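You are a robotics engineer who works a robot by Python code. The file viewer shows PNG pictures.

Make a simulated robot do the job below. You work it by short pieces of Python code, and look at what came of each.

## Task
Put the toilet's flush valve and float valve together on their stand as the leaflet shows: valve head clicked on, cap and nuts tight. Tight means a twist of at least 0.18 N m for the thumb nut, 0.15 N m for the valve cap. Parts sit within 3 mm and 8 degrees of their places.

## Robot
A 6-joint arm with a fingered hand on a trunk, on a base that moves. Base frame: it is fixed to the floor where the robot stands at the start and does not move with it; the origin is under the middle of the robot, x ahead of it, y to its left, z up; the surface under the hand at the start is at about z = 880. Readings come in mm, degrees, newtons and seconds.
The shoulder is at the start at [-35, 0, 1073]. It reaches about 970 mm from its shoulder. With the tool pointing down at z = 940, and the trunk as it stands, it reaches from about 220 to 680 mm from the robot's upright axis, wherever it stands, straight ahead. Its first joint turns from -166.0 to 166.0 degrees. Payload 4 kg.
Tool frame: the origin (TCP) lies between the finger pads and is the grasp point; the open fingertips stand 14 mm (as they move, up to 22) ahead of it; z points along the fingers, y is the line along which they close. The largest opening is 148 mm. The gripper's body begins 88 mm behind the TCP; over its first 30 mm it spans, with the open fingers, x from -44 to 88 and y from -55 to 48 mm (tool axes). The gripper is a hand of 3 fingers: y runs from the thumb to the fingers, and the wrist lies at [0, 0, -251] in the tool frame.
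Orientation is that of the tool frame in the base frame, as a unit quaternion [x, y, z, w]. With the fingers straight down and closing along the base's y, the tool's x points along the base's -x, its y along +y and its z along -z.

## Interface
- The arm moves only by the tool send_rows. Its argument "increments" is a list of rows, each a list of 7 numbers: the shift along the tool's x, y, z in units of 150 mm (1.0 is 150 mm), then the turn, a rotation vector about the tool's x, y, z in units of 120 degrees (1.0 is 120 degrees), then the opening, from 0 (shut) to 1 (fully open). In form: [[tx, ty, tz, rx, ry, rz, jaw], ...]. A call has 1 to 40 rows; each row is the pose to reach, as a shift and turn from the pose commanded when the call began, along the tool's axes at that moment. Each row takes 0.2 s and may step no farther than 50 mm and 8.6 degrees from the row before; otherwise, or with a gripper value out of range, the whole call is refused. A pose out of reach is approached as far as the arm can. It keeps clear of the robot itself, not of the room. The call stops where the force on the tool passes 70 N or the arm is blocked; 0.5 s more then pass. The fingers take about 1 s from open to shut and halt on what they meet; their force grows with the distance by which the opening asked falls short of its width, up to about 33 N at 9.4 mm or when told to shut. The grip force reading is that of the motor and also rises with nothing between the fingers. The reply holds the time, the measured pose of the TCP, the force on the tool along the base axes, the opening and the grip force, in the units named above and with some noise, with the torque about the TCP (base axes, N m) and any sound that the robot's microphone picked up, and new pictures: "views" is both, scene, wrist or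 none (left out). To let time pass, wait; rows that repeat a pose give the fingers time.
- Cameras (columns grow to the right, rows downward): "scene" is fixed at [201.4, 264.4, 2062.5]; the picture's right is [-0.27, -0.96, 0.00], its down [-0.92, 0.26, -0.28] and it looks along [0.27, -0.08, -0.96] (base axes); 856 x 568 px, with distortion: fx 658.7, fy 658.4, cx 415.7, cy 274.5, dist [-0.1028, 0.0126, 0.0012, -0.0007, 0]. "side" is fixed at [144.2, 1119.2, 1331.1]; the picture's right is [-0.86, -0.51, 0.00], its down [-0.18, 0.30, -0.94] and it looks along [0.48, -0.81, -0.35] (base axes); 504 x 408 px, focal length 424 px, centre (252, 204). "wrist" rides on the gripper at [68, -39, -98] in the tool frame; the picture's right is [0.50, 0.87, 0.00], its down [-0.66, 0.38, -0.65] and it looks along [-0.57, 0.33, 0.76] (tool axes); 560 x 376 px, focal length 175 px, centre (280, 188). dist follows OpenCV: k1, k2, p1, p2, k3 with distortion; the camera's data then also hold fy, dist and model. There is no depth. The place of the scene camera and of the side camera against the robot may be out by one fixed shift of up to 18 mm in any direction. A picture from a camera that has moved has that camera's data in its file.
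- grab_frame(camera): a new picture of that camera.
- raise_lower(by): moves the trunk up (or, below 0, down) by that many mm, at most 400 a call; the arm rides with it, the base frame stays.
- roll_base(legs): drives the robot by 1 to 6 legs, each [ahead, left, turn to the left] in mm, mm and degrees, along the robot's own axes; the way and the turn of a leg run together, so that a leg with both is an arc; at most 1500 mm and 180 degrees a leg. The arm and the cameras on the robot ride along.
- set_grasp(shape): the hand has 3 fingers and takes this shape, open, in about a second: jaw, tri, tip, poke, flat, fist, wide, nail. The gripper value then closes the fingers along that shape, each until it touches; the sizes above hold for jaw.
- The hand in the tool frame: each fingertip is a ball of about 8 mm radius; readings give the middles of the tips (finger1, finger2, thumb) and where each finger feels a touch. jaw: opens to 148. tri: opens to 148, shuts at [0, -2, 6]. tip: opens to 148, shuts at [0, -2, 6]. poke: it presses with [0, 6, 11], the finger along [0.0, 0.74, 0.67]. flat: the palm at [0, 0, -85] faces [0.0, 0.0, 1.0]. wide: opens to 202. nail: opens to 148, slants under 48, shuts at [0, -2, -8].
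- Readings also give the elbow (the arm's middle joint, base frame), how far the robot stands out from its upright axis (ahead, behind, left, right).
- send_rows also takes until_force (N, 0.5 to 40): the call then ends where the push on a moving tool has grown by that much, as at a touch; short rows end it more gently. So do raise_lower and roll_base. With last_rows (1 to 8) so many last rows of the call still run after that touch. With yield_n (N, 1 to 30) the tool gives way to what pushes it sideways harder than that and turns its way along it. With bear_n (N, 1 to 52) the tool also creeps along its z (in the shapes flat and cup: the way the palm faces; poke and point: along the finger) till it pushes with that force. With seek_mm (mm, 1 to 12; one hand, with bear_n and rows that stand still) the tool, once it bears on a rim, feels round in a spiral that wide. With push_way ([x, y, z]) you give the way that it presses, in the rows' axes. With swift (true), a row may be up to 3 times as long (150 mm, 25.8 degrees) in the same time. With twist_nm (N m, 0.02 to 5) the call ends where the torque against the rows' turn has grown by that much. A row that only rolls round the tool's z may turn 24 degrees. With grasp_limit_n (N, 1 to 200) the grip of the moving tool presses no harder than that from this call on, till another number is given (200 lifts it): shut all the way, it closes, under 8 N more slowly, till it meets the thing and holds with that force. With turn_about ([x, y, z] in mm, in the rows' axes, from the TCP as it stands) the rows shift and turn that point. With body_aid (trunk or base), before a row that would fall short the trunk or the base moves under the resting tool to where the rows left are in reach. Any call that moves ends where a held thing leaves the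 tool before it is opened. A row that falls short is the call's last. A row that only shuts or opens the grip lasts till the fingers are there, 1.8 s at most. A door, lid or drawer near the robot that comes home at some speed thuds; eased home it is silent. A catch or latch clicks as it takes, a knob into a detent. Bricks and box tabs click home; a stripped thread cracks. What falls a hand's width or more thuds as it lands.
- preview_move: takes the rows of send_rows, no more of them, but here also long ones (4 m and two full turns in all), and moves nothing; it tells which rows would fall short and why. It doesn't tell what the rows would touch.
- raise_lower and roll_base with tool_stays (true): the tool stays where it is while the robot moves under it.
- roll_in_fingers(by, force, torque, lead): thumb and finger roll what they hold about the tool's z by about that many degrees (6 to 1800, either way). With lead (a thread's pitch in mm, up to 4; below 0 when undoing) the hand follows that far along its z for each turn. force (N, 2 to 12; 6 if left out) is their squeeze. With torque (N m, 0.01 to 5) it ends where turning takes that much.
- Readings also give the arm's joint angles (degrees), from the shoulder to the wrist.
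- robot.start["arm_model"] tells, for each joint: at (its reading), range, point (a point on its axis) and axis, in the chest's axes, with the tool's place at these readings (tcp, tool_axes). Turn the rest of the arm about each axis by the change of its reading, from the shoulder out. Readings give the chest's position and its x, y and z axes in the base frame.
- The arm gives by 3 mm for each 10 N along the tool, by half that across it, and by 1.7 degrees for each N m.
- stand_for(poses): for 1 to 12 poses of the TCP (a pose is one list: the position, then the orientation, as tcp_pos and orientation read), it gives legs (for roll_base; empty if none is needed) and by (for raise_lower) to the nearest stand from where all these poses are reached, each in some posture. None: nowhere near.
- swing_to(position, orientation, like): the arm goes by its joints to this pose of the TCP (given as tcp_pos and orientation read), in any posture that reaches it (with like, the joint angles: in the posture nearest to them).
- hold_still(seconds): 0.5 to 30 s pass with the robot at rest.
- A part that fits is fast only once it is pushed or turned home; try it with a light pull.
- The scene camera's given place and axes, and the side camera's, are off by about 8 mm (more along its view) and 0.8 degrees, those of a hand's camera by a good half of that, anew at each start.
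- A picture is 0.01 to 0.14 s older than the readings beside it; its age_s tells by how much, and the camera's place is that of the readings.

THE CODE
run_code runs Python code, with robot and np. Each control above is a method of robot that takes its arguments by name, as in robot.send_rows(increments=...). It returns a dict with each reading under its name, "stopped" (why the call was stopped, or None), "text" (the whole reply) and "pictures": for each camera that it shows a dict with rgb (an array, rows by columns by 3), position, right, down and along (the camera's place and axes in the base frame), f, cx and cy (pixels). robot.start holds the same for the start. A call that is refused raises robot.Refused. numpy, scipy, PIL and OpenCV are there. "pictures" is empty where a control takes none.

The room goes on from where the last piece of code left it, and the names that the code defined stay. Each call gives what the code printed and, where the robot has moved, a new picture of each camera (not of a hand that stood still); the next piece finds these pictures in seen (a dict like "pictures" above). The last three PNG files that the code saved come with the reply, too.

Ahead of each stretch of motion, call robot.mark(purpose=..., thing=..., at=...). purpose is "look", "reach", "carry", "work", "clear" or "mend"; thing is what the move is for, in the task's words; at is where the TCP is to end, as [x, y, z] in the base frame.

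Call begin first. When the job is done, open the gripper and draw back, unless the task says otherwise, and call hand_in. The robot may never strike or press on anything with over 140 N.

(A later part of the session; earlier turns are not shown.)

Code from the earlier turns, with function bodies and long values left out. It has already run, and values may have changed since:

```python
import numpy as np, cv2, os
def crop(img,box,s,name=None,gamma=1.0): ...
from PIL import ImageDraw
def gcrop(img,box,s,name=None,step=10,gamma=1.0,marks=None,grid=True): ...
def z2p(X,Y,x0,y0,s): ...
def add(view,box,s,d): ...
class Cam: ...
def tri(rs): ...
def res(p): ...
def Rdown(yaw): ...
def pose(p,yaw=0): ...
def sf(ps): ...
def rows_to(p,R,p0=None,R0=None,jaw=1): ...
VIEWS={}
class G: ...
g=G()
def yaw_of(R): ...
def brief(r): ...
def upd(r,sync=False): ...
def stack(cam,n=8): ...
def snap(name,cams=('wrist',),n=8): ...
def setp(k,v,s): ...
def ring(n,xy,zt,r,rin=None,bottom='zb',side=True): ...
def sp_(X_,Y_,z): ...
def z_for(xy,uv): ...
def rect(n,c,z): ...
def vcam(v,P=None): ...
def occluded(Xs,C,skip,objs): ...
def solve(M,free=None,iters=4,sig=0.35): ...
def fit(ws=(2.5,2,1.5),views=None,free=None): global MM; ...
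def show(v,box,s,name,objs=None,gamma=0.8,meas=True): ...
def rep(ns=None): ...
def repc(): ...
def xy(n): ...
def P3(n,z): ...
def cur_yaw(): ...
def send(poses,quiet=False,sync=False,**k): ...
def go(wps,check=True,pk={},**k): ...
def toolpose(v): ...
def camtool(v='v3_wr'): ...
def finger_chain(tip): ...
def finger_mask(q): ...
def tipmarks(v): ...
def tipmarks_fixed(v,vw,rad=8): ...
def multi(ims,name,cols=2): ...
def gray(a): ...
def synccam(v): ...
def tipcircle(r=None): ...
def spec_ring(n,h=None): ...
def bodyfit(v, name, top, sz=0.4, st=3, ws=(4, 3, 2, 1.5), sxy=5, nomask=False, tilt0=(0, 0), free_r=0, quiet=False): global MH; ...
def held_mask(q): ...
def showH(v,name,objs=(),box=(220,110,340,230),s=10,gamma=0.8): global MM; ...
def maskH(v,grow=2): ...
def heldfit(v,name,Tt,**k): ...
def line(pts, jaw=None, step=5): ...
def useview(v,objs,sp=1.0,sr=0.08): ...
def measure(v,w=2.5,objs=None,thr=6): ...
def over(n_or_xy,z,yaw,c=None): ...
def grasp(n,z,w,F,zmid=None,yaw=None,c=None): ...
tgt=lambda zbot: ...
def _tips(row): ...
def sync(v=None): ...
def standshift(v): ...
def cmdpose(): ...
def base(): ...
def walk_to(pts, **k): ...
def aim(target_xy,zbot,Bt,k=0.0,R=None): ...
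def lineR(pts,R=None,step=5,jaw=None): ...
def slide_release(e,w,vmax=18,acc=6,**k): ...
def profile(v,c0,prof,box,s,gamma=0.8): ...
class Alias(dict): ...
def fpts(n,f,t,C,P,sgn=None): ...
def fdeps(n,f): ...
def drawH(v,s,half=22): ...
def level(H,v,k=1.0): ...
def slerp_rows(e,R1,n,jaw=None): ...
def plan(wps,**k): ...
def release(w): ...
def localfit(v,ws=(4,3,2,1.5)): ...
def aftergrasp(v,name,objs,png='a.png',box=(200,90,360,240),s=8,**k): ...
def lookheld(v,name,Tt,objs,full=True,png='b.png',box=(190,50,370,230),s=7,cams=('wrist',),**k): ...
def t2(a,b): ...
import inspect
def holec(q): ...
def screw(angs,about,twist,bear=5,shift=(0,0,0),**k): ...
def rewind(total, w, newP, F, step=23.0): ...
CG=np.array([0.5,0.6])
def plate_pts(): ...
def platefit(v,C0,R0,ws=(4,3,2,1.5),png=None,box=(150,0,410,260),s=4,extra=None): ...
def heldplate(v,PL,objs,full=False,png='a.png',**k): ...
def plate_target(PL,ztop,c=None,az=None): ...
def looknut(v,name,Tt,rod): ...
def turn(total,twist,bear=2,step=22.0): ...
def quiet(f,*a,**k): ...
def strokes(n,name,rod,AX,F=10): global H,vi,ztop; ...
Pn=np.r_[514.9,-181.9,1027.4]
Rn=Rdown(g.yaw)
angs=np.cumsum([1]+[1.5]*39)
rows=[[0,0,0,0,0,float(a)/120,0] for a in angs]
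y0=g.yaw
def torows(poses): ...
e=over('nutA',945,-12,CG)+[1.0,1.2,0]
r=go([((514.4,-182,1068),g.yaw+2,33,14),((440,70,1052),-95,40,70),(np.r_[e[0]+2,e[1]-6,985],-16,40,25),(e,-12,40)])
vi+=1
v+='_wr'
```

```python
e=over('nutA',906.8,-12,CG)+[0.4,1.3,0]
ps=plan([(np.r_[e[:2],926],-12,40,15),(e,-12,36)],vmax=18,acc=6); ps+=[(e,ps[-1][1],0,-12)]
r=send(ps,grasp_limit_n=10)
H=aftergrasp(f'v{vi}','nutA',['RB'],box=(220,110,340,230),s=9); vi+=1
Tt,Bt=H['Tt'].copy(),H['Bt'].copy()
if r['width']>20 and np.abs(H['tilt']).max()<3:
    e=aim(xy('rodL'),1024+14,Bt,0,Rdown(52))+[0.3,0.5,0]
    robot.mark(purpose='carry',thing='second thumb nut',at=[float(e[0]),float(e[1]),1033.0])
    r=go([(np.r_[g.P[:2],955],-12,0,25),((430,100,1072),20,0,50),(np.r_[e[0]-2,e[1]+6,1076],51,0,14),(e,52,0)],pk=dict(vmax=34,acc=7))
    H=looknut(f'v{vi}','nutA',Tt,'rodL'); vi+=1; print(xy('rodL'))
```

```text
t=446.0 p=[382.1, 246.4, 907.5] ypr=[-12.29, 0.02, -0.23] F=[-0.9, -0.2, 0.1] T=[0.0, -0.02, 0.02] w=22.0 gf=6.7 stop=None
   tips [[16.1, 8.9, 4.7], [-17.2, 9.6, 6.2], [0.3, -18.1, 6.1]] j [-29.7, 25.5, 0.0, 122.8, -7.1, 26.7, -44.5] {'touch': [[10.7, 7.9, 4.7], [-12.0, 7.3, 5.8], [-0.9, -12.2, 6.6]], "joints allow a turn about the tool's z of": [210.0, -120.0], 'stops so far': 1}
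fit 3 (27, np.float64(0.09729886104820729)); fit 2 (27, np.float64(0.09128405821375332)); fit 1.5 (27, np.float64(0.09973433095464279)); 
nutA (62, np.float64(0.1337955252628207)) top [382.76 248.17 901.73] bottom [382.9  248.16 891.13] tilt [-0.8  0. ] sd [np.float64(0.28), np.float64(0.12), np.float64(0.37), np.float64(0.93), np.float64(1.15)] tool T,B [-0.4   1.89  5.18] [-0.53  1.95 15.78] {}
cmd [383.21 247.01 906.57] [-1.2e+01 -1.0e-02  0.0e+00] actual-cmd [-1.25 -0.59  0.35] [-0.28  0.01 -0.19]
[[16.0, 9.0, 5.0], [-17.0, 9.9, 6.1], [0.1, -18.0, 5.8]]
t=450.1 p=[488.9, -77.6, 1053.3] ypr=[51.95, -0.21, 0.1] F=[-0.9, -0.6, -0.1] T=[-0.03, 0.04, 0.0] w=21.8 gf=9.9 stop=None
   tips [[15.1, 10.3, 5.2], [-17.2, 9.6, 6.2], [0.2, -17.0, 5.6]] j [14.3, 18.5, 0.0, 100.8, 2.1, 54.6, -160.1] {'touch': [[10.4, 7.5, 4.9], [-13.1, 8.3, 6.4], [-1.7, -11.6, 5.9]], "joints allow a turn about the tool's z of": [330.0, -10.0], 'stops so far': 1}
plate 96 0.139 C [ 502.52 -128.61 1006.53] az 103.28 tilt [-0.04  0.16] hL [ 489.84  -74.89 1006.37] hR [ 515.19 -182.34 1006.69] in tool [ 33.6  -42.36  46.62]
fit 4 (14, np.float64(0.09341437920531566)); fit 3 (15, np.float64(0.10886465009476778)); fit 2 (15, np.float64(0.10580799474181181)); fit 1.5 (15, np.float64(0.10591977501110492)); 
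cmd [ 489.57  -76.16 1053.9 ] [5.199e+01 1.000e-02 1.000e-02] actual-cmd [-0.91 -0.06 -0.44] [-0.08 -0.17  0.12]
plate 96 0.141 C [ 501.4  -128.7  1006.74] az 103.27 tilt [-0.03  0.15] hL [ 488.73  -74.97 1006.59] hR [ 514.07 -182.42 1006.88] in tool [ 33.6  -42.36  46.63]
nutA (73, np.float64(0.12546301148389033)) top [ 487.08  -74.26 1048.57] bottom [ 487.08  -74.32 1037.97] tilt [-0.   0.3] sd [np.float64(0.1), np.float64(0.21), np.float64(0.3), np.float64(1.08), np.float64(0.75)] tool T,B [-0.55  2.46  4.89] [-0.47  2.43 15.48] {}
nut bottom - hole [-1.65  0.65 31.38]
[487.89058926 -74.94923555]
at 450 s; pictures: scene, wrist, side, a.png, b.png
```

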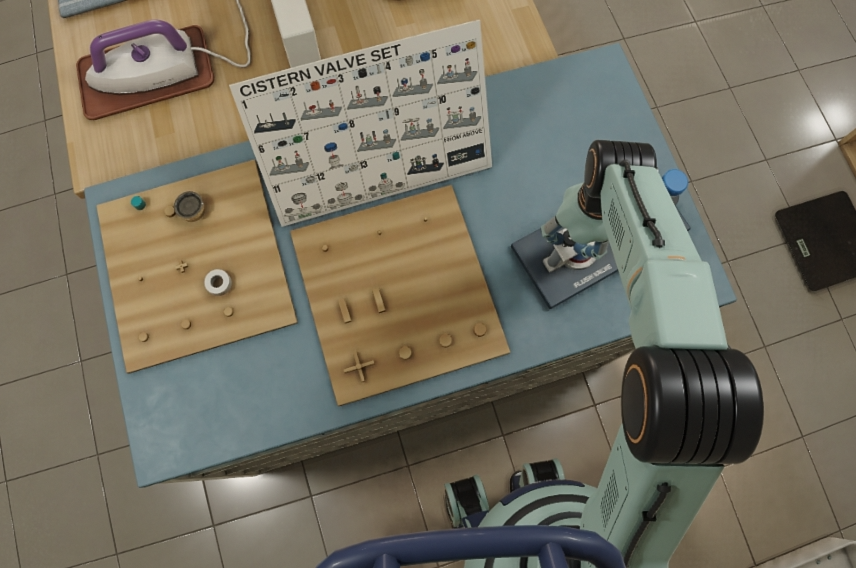

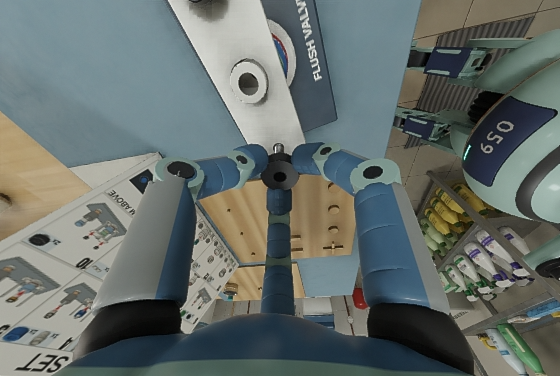

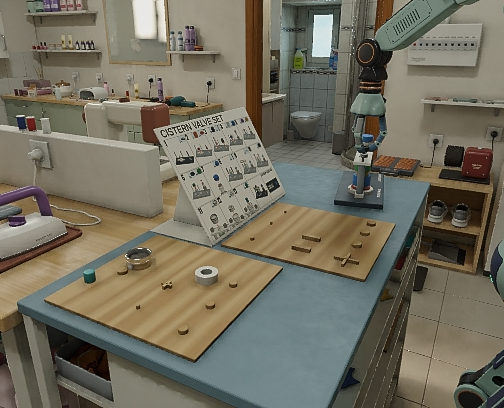

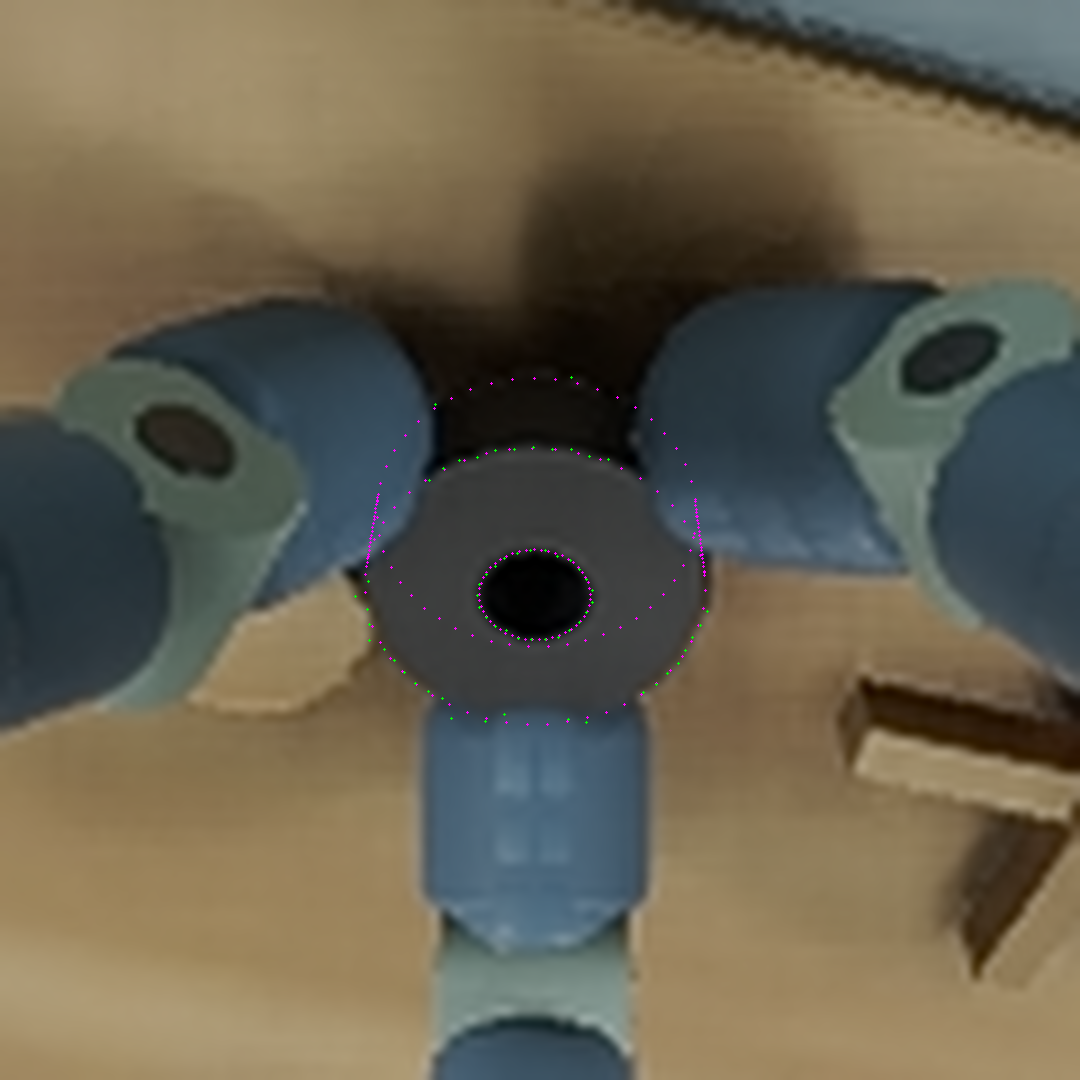

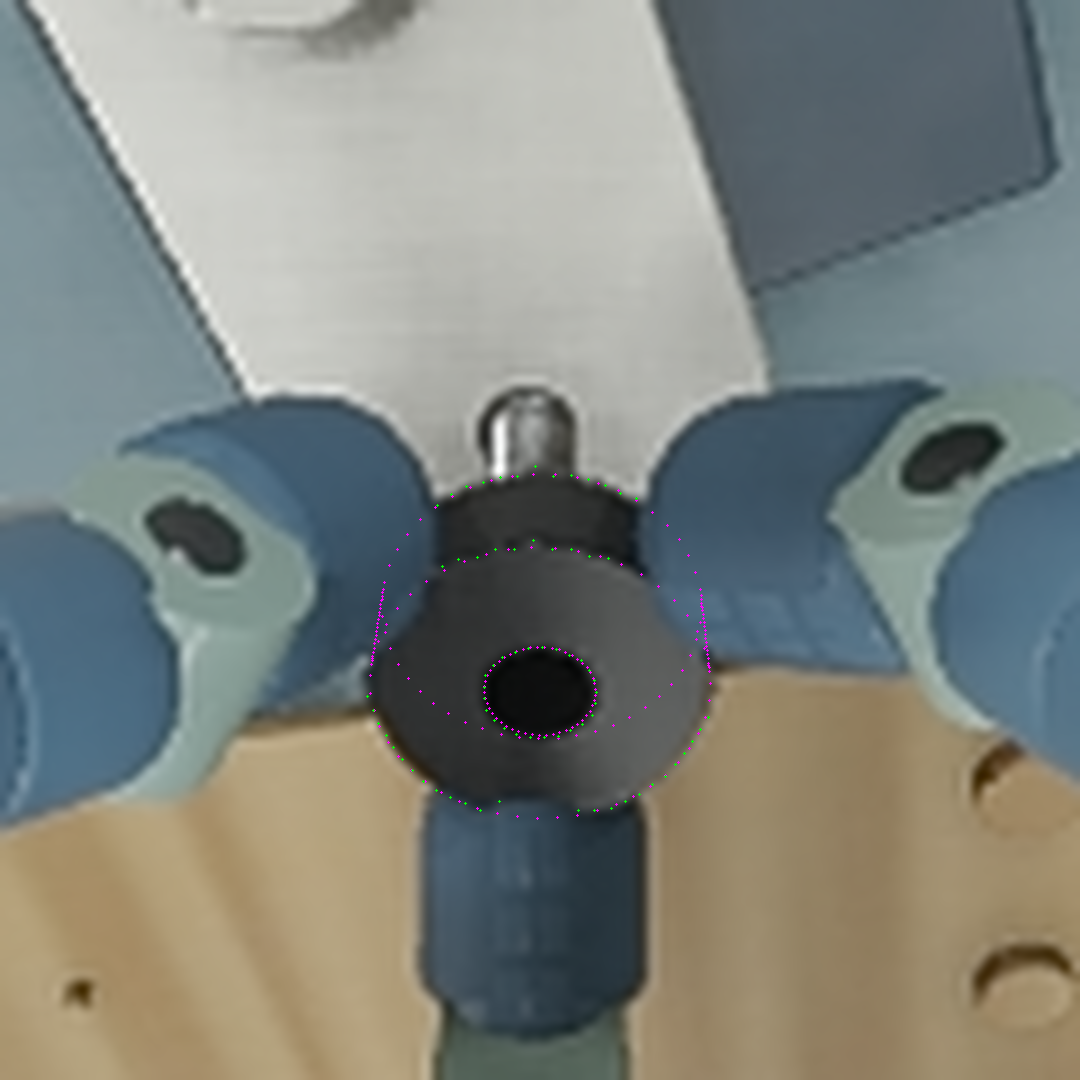

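```python
Tt,Bt=H['Tt'].copy(),H['Bt'].copy()
x,y=g.P[0]+0.9,g.P[1]-0.6
r=send([((x,y,z),Rdown(52),0,52) for z in (1052.5,1050,1048,1046,1044.5,1043,1041,1039,1037,1035.5,1034,1032.5,1031,1029.5)],until_force=3)
H=looknut(f'v{vi}','nutA',Tt,'rodL'); vi+=1
if r['stopped'] and H['T'][2]<1030 and np.abs(H['tilt']).max()<2.5:
    Tt=H['Tt'].copy()
    robot.mark(purpose='work',thing='second thumb nut',at=[488.0,-75.0,1027.0])
    angs=np.cumsum([3,6]+[8.5]*36+[6,3])
    r=screw(angs,(Tt[0],Tt[1]-0.3),0.12,bear=3)
    H=looknut(f'v{vi}','nutA',Tt,'rodL'); vi+=1
```

```text
t=453.3 p=[489.1, -77.4, 1032.6] ypr=[51.95, -0.21, 0.1] F=[-0.4, -0.5, -1.2] T=[0.01, 0.0, 0.02] w=20.9 gf=10.0 stop=stopped in row 14: the force on the tool changed by as much as was asked; the commanded pose now lies on the row's line, as far along as the tool got
   tips [[15.6, 9.0, 4.7], [-17.2, 9.6, 6.2], [0.2, -17.0, 5.6]] j [14.2, 20.2, 0.0, 102.1, 2.1, 51.6, -160.1] {'touch': [[10.3, 7.9, 3.4], [-13.3, 7.4, 5.7], [-0.9, -11.7, 6.5]], "joints allow a turn about the tool's z of": [330.0, -10.0], 'stops so far': 1, 'stopped in row 14': "the force on the tool changed by as much as was asked; the commanded pose now lies on the row's line, as far along as the tool got"}
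plate 76 0.122 C [ 500.95 -128.93 1006.66] az 103.56 tilt [-2.81 -1.13] hL [ 488.01  -75.27 1007.09] hR [ 513.89 -182.59 1006.24] in tool [ 34.2  -41.77  26.39]
fit 4 (14, np.float64(0.08561693648375773)); fit 3 (14, np.float64(0.09430516079164156)); fit 2 (14, np.float64(0.09409492460276053)); fit 1.5 (14, np.float64(0.09409528695833193)); 
cmd [ 490.47  -76.58 1033.16] [ 5.201e+01 -0.000e+00 -1.000e-02] actual-cmd [-1.2   0.28 -0.13] [-0.11 -0.25  0.11]
plate 76 0.121 C [ 501.16 -128.94 1006.61] az 103.55 tilt [-2.82 -1.13] hL [ 488.23  -75.27 1007.03] hR [ 514.09 -182.6  1006.18] in tool [ 34.2  -41.77  26.39]
nutA (71, np.float64(0.24224532547995936)) top [ 487.54  -74.91 1028.38] bottom [ 487.69  -74.9  1017.78] tilt [-0.8 -0.1] sd [np.float64(0.12), np.float64(0.21), np.float64(0.31), np.float64(1.31), np.float64(0.84)] tool T,B [-0.    2.23  4.65] [-0.06  2.14 15.25] {}
nut bottom - hole [-0.53  0.38 10.75]
t=461.7 p=[490.9, -77.4, 1030.7] ypr=[87.89, -0.08, -0.08] F=[-0.5, -1.2, 2.5] T=[0.04, -0.01, 0.04] w=22.4 gf=9.9 stop=None
   tips [[16.3, 10.2, 4.7], [-17.2, 9.9, 5.1], [0.2, -17.0, 5.6]] j [13.9, 20.6, 0.0, 101.9, 1.8, 51.4, 164.4] {'touch': [[10.0, 9.0, 5.1], [-12.6, 7.4, 5.3], [-0.9, -11.8, 5.7]], "joints allow a turn about the tool's z of": [0.0, -330.0], 'stops so far': 1}
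plate 74 0.147 C [ 501.62 -128.31 1007.96] az 103.11 tilt [2.   0.02] hL [ 489.1   -74.55 1008.38] hR [ 514.14 -182.07 1007.55] in tool [ 53.69 -13.31  24.37]
fit 4 (21, np.float64(0.13908799517875264)); fit 3 (21, np.float64(0.13739201052106592)); fit 2 (21, np.float64(0.13591259907995373)); fit 1.5 (21, np.float64(0.13578381037350926)); 
cmd [ 490.63  -76.05 1029.26] [ 8.801e+01 -1.000e-02 -0.000e+00] actual-cmd [-0.51  1.22  1.71] [-0.13 -0.08 -0.09]
plate 62 0.107 C [ 501.17 -128.24 1007.76] az 102.98 tilt [-1.04 -1.38] hL [ 488.77  -74.46 1008.83] hR [ 513.56 -182.02 1006.68] in tool [ 52.94 -12.98  23.32]
nutA (75, np.float64(0.16789039861301566)) top [ 487.68  -74.59 1026.69] bottom [ 487.69  -74.52 1016.09] tilt [-0.  -0.4] sd [np.float64(0.13), np.float64(0.19), np.float64(0.3), np.float64(1.04), np.float64(0.89)] tool T,B [-0.15  2.44  4.28] [-0.24  2.46 14.88] {}
nut bottom - hole [-1.08 -0.05  7.26]
at 462 s; pictures: scene, wrist, side, b.png
```

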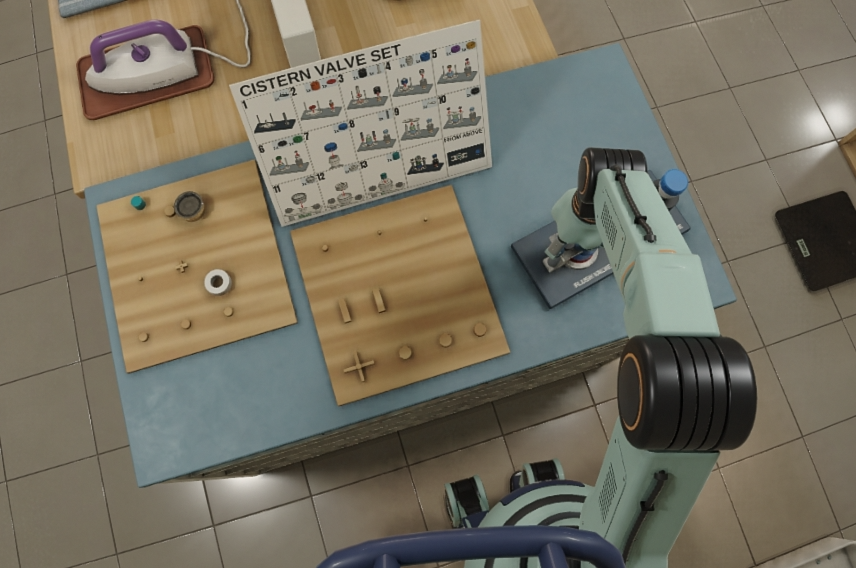

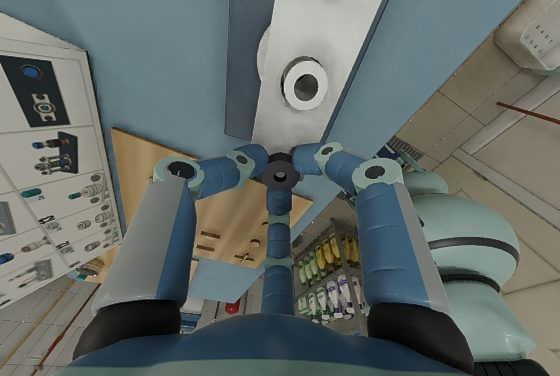

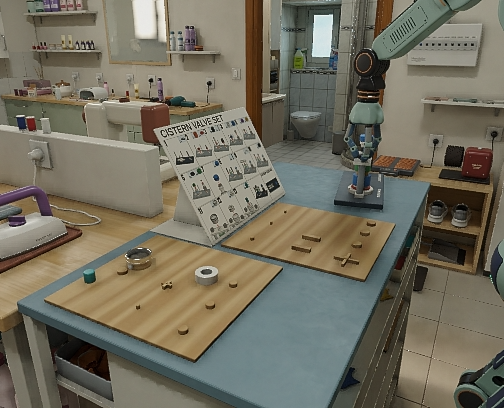

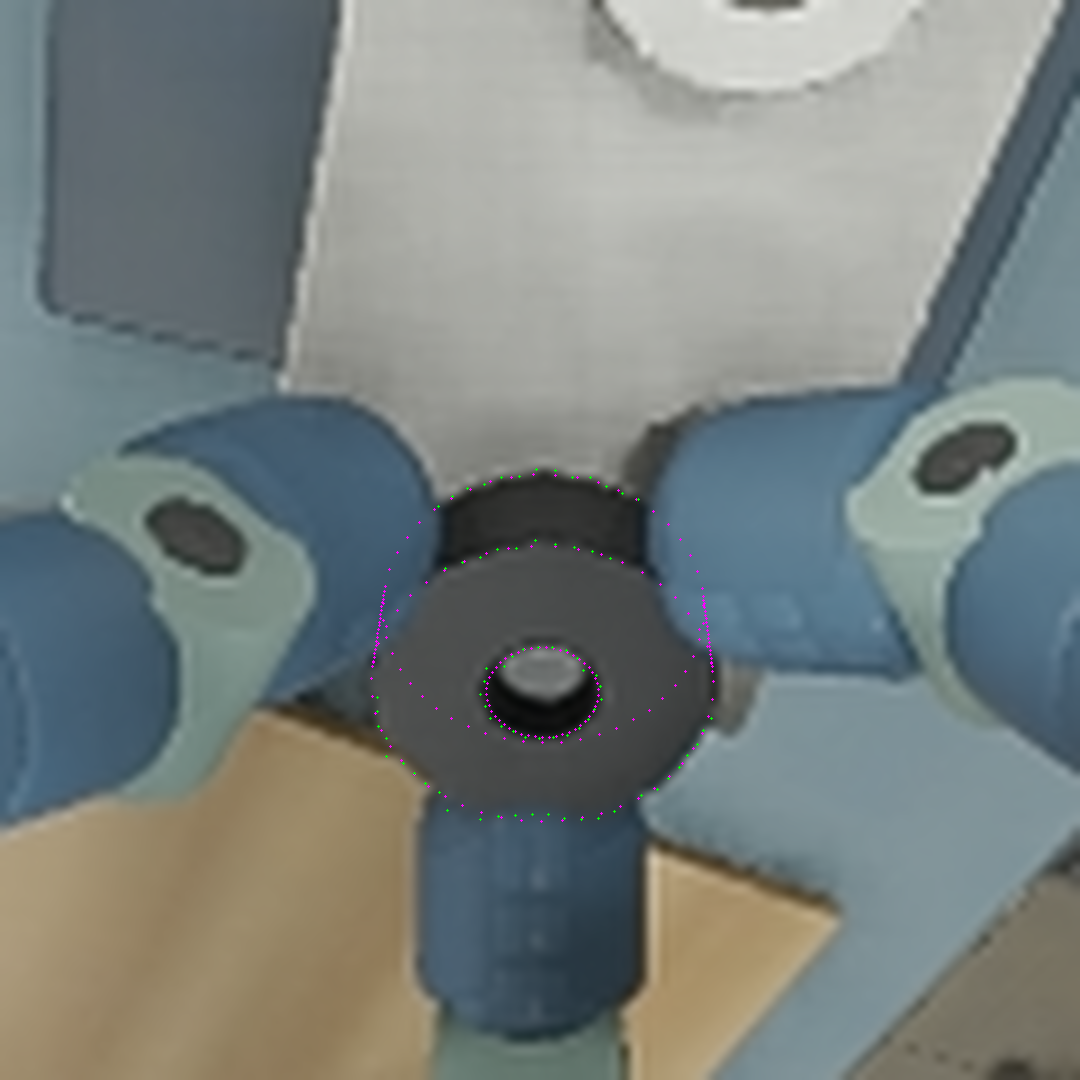

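```python
ztop=H['T'][2]; AXL=np.array([488.2,-75.5])
r=strokes(3,'nutA','rodL',AXL)
```

```text
regrip [489.1, -75.3, 1030.4] [1.9, -1.1, 0.8] 22.7 None
t 471.9 F [2.8, -4.6, 2.7] T [-0.03, -0.05, 0.02] j7 164.8 cmd [ 488.3  -74.5 1029.3] nut top [ 487.81  -74.57 1025.22] [ 0.  -0.2] None []
regrip [489.0, -75.7, 1029.7] [0.1, 0.0, -1.1] 20.9 None
t 482.1 F [3.4, 2.4, 2.2] T [-0.01, -0.04, 0.03] j7 164.5 cmd [ 488.5  -75.9 1027.3] nut top [ 487.45  -74.42 1023.71] [2.  1.4] None []
regrip [489.4, -76.5, 1027.9] [0.7, 1.0, 0.5] 20.7 None
t 492.4 F [-0.3, -0.1, 2.5] T [0.02, 0.02, 0.01] j7 164.2 cmd [ 489.2  -75.9 1026.2] nut top [ 487.59  -74.05 1022.01] [1.2 0.2] None []
at 492 s; pictures: scene, wrist, side, b.png
```

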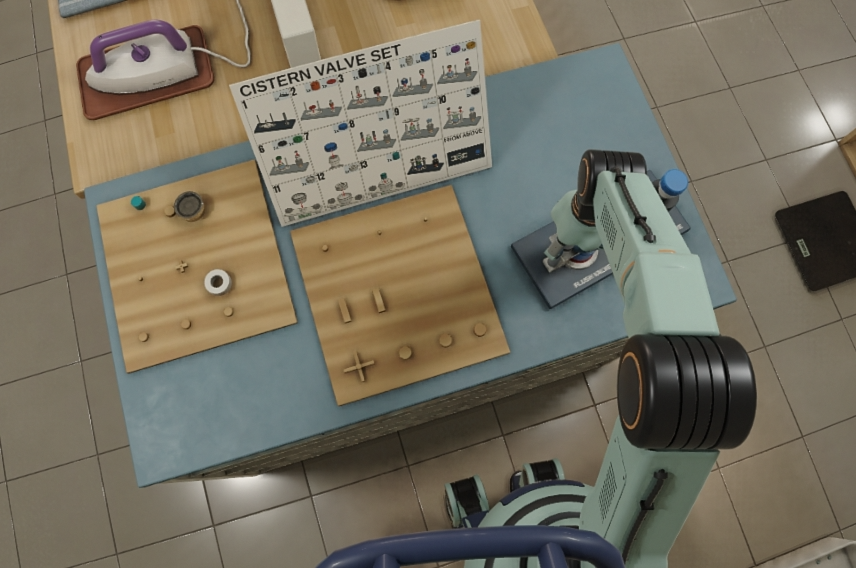

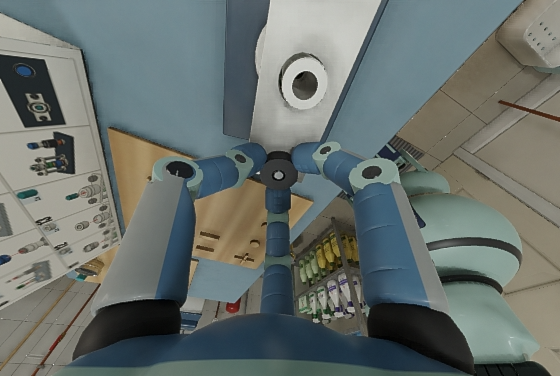

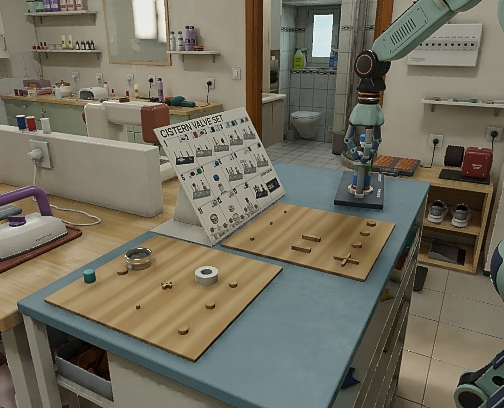

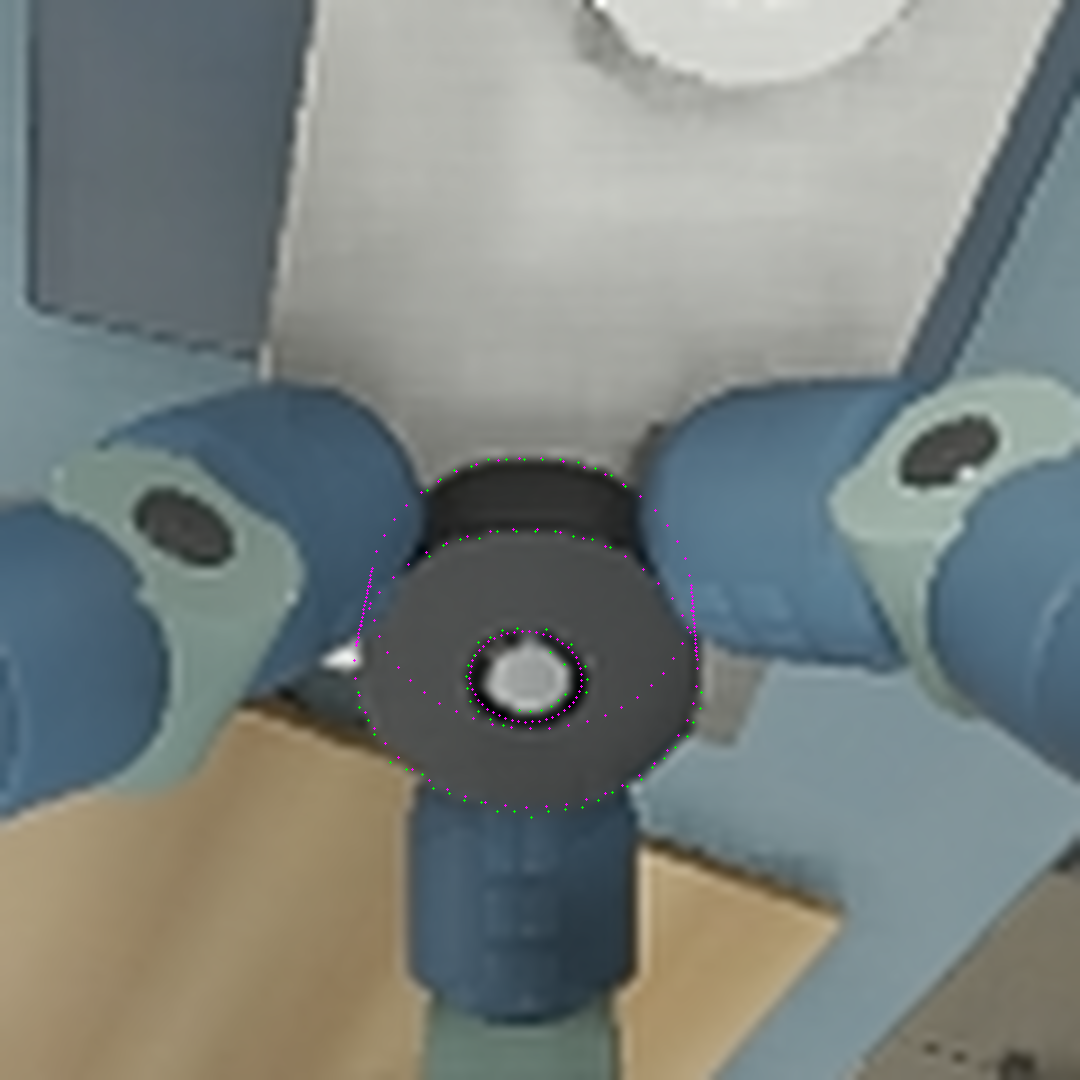

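```python
names=[k for k in VIEWS if k.endswith('_wr') and int(k[1:-3])>=99]; print(names)
ims=[gcrop(VIEWS[k]['rgb'],(268,163,290,185),12,None,gamma=0.6,grid=False) for k in names]
for i,k in zip(ims,names): ImageDraw.Draw(i).text((3,3),k,fill=(255,255,0))
multi(ims,'a.png',cols=5)
```

```text
['v99_wr', 'v100_wr', 'v101_wr', 'v102_wr', 'v103_wr', 'v104_wr', 'v105_wr', 'v106_wr', 'v107_wr', 'v108_wr', 'v109_wr', 'v110_wr', 'v111_wr', 'v112_wr']
at 492 s; pictures: a.png
```

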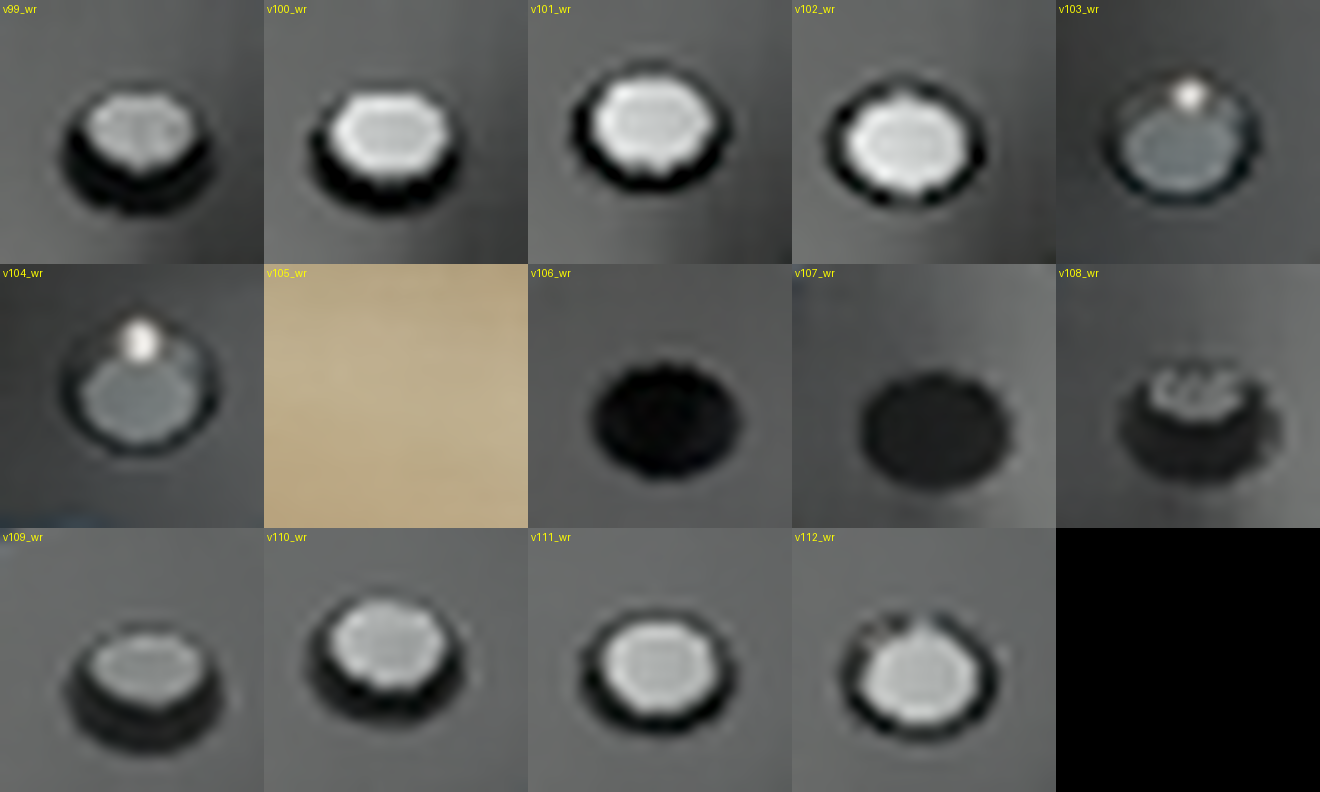

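```python
r=rewind(324,32,np.r_[488.4,-75.6,1027.6],26)
y0=g.yaw
angs=np.cumsum([4,10,16,20,20,18,14,10,7,5]+[3.3]*30)
r=robot.send_rows(increments=[[0,0,0,0,0,float(a)/120,0] for a in angs],views='none',twist_nm=0.12,bear_n=2); upd(r,True); brief(r); sync()
print('j7',r['joint angles'][6])
H=looknut(f'v{vi}','nutA',np.array([0,0,4.6]),'rodL'); vi+=1
```

```text
t=498.3 p=[488.7, -76.5, 1027.9] ypr=[52.05, 0.15, 0.05] F=[0.1, 0.5, 0.7] T=[0.01, -0.02, -0.03] w=22.7 gf=18.3 stop=None
   tips [[15.6, 9.3, 4.3], [-16.2, 10.6, 5.8], [0.0, -16.9, 5.1]] j [14.0, 20.8, 0.0, 102.3, 1.8, 51.3, -159.9] {'touch': [[12.0, 5.8, 5.1], [-11.4, 7.2, 5.5], [0.0, -13.1, 5.3]], "joints allow a turn about the tool's z of": [330.0, -10.0], 'stops so far': 1}
t=507.3 p=[490.2, -76.1, 1025.1] ypr=[-143.53, -0.33, 0.11] F=[0.9, 0.1, 0.8] T=[-0.02, 0.04, 0.11] w=24.1 gf=26.1 stop=stopped in row 33: the torque grew by the amount asked; the commanded pose is now the measured one
   tips [[15.4, 8.5, 4.8], [-15.3, 8.7, 5.8], [-0.5, -18.7, 5.1]] j [14.0, 20.8, 0.0, 102.5, 2.1, 50.5, 35.5] {'touch': [[12.1, 5.6, 5.7], [-12.3, 5.3, 4.4], [-0.5, -14.2, 4.9]], "joints allow a turn about the tool's z of": [130.0, -200.0], 'stops so far': 1, 'stopped in row 33': 'the torque grew by the amount asked; the commanded pose is now the measured one'}
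j7 35.5
plate 94 0.254 C [ 502.44 -123.96 1010.38] az 102.86 tilt [-1.66 -1.2 ] hL [ 490.15  -70.15 1011.15] hR [ 514.73 -177.77 1009.6 ] in tool [-16.44  46.99  14.21]
fit 4 (10, np.float64(0.10175963229071544)); fit 3 (10, np.float64(0.10023557352298505)); fit 2 (10, np.float64(0.10010872181670297)); fit 1.5 (10, np.float64(0.10011032246729601)); 
cmd [ 489.71  -75.97 1025.19] [-1.4357e+02 -3.2000e-01  7.0000e-02] actual-cmd [-2.19 -0.48 -0.53] [ 0.08  0.08 -0.01]
plate 94 0.249 C [ 502.34 -123.99 1010.46] az 102.87 tilt [-1.65 -1.2 ] hL [ 490.04  -70.19 1011.23] hR [ 514.63 -177.8  1009.68] in tool [-16.44  46.99  14.21]
nutA (74, np.float64(0.39242652796192845)) top [ 487.25  -76.22 1020.4 ] bottom [ 487.59  -76.53 1009.81] tilt [-1.8  1.7] sd [np.float64(0.15), np.float64(0.2), np.float64(0.32), np.float64(1.54), np.float64(0.97)] tool T,B [-0.09 -0.36  4.26] [-0.05  0.07 14.85] {}
nut bottom - hole [-2.45 -6.34 -1.42]
at 507 s; pictures: scene, wrist, side, b.png
```

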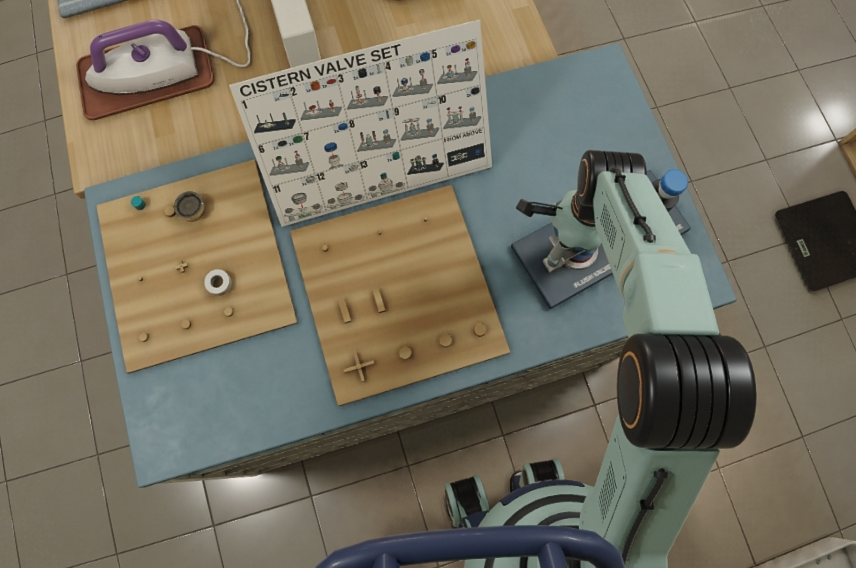

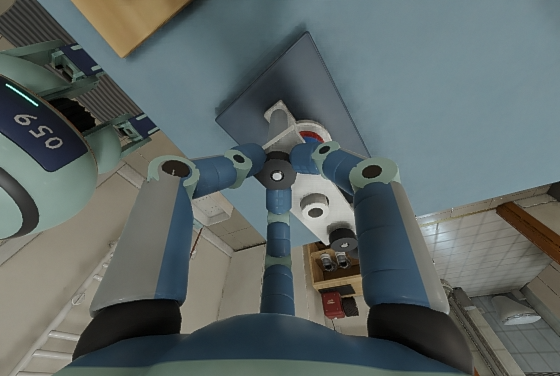

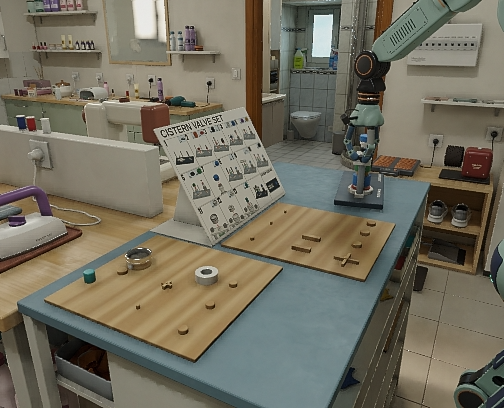

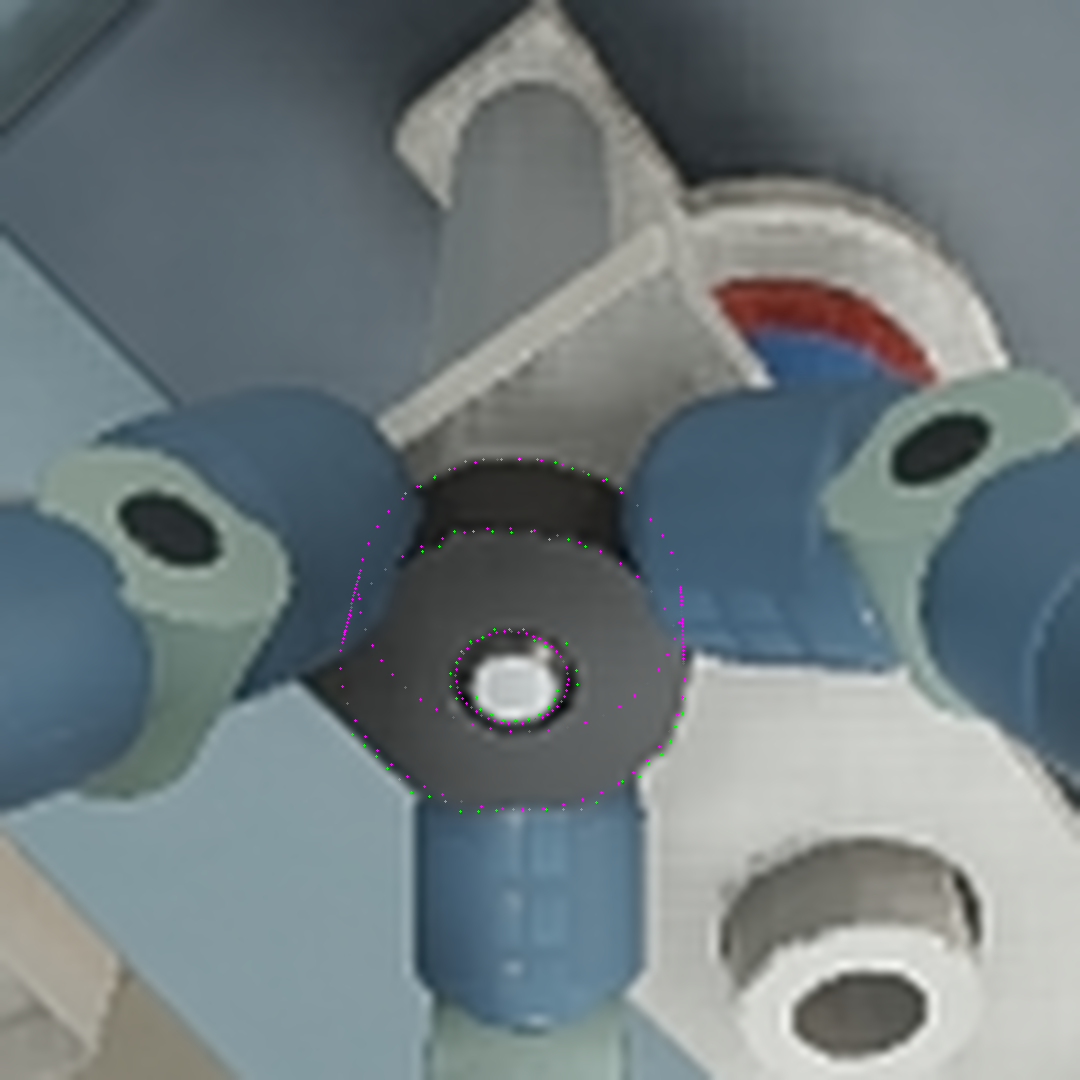

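```python
angs=np.cumsum([0.8]+[1.2]*39); y0=g.yaw
r=robot.send_rows(increments=[[0,0,0,0,0,float(a)/120,0] for a in angs],views='none',twist_nm=0.17); upd(r,True); brief(r); sync(); print('turned',y0-g.yaw)
v=f'v{vi}'; vi+=1; snap(v); gcrop(VIEWS[v+'_wr']['rgb'],(220,100,380,270),6,'a.png',gamma=0.7,grid=False)
```

```text
t=515.6 p=[490.3, -76.5, 1025.5] ypr=[-173.23, -0.11, 0.12] F=[0.8, -0.2, -0.6] T=[-0.01, 0.04, 0.26] w=24.6 gf=26.2 stop=stopped in row 28: the torque grew by the amount asked; the commanded pose is now the measured one
   tips [[15.4, 8.5, 4.8], [-15.3, 8.7, 5.8], [-0.5, -18.7, 5.1]] j [14.0, 20.8, 0.0, 102.5, 2.0, 50.6, 65.3] {'touch': [[11.7, 5.6, 5.4], [-13.8, 5.4, 5.3], [0.2, -14.2, 4.6]], "joints allow a turn about the tool's z of": [100.0, -230.0], 'stops so far': 1, 'stopped in row 28': 'the torque grew by the amount asked; the commanded pose is now the measured one'}
turned 30.074556725973167
at 516 s; pictures: scene, wrist, side, a.png
```

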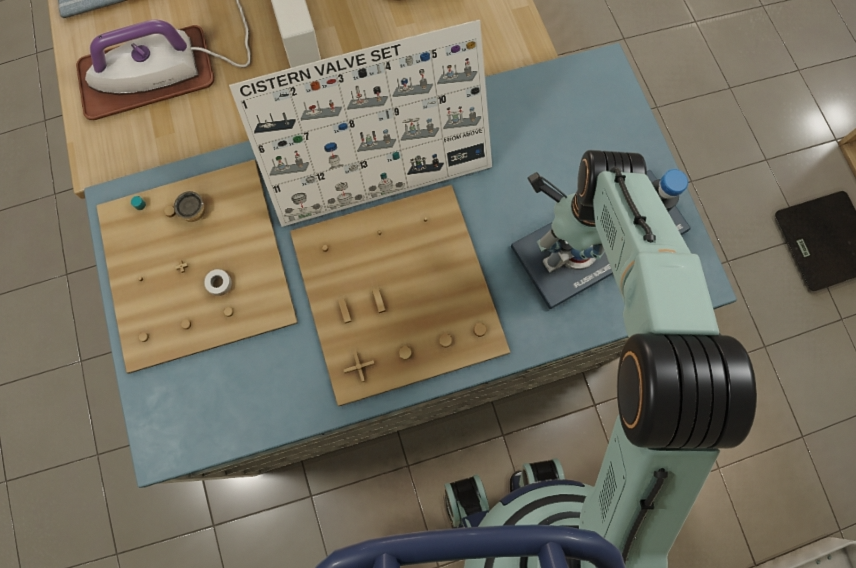

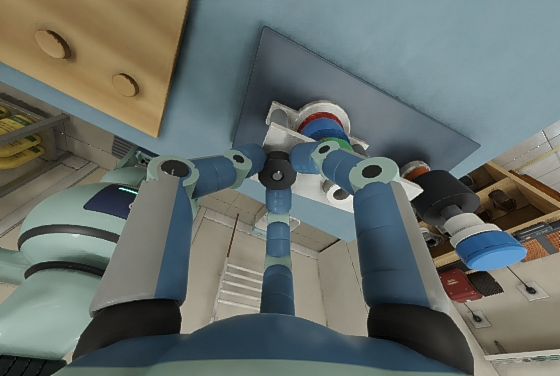

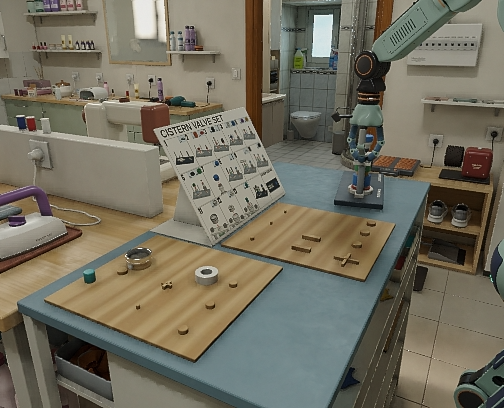

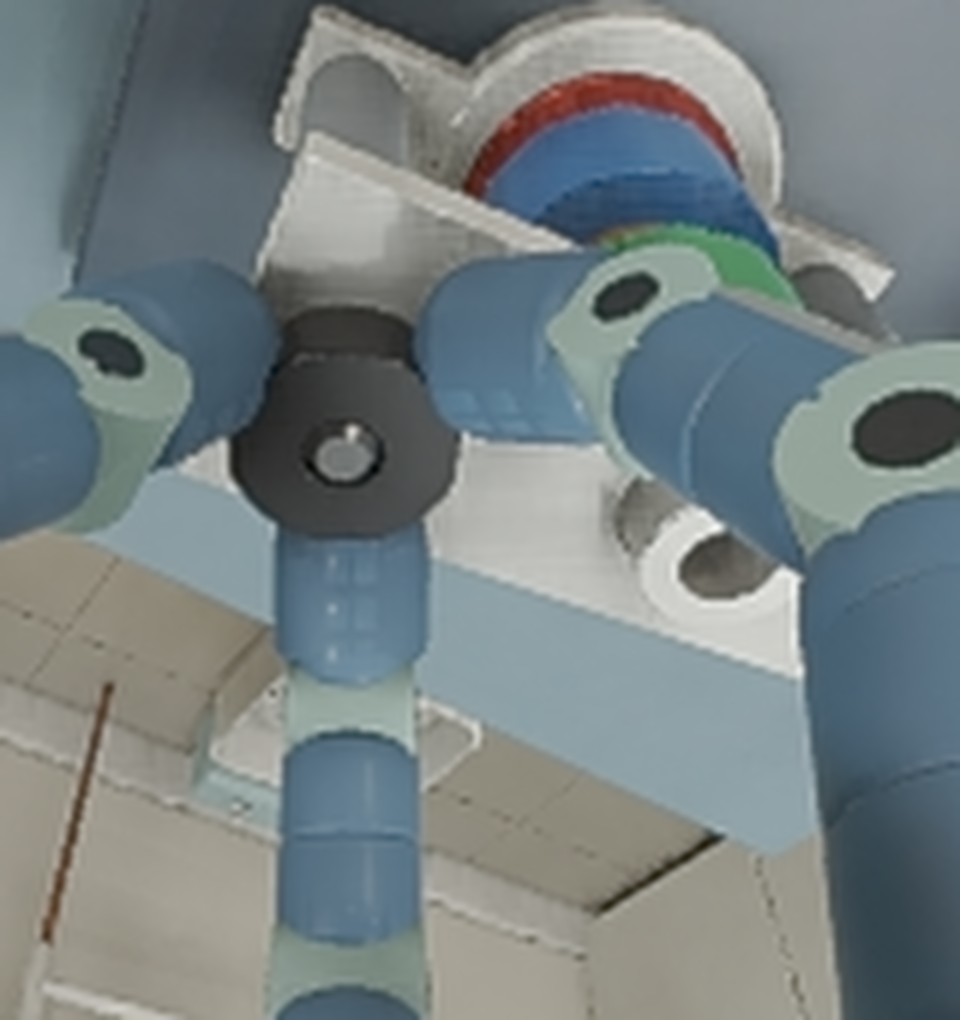

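```python
ims=[]
ims.append(gcrop(VIEWS['v64_wr']['rgb'],(25,160,145,250),6,None,gamma=0.8,grid=False))
q=stack('side',8); ims.append(gcrop(q['rgb'],(110,235,170,280),12,None,gamma=0.8,grid=False))
q=stack('scene',8); ims.append(gcrop(q['rgb'],(155,182,215,227),12,None,gamma=0.8,grid=False))
ims.append(gcrop(VIEWS['v50_wr']['rgb'],(275,250,335,295),12,None,gamma=0.8,grid=False))
multi(ims,'a.png')
im=gcrop(VIEWS['v84_wr']['rgb'],(190,150,480,290),5,None,gamma=0.9,grid=False).rotate(180); im.save('b.png')
im=gcrop(VIEWS['v76_wr']['rgb'],(300,20,560,280),4,None,gamma=0.9,grid=False).rotate(110,expand=False); im.save('c.png')
```

```text
at 516 s; pictures: a.png, b.png, c.png
```

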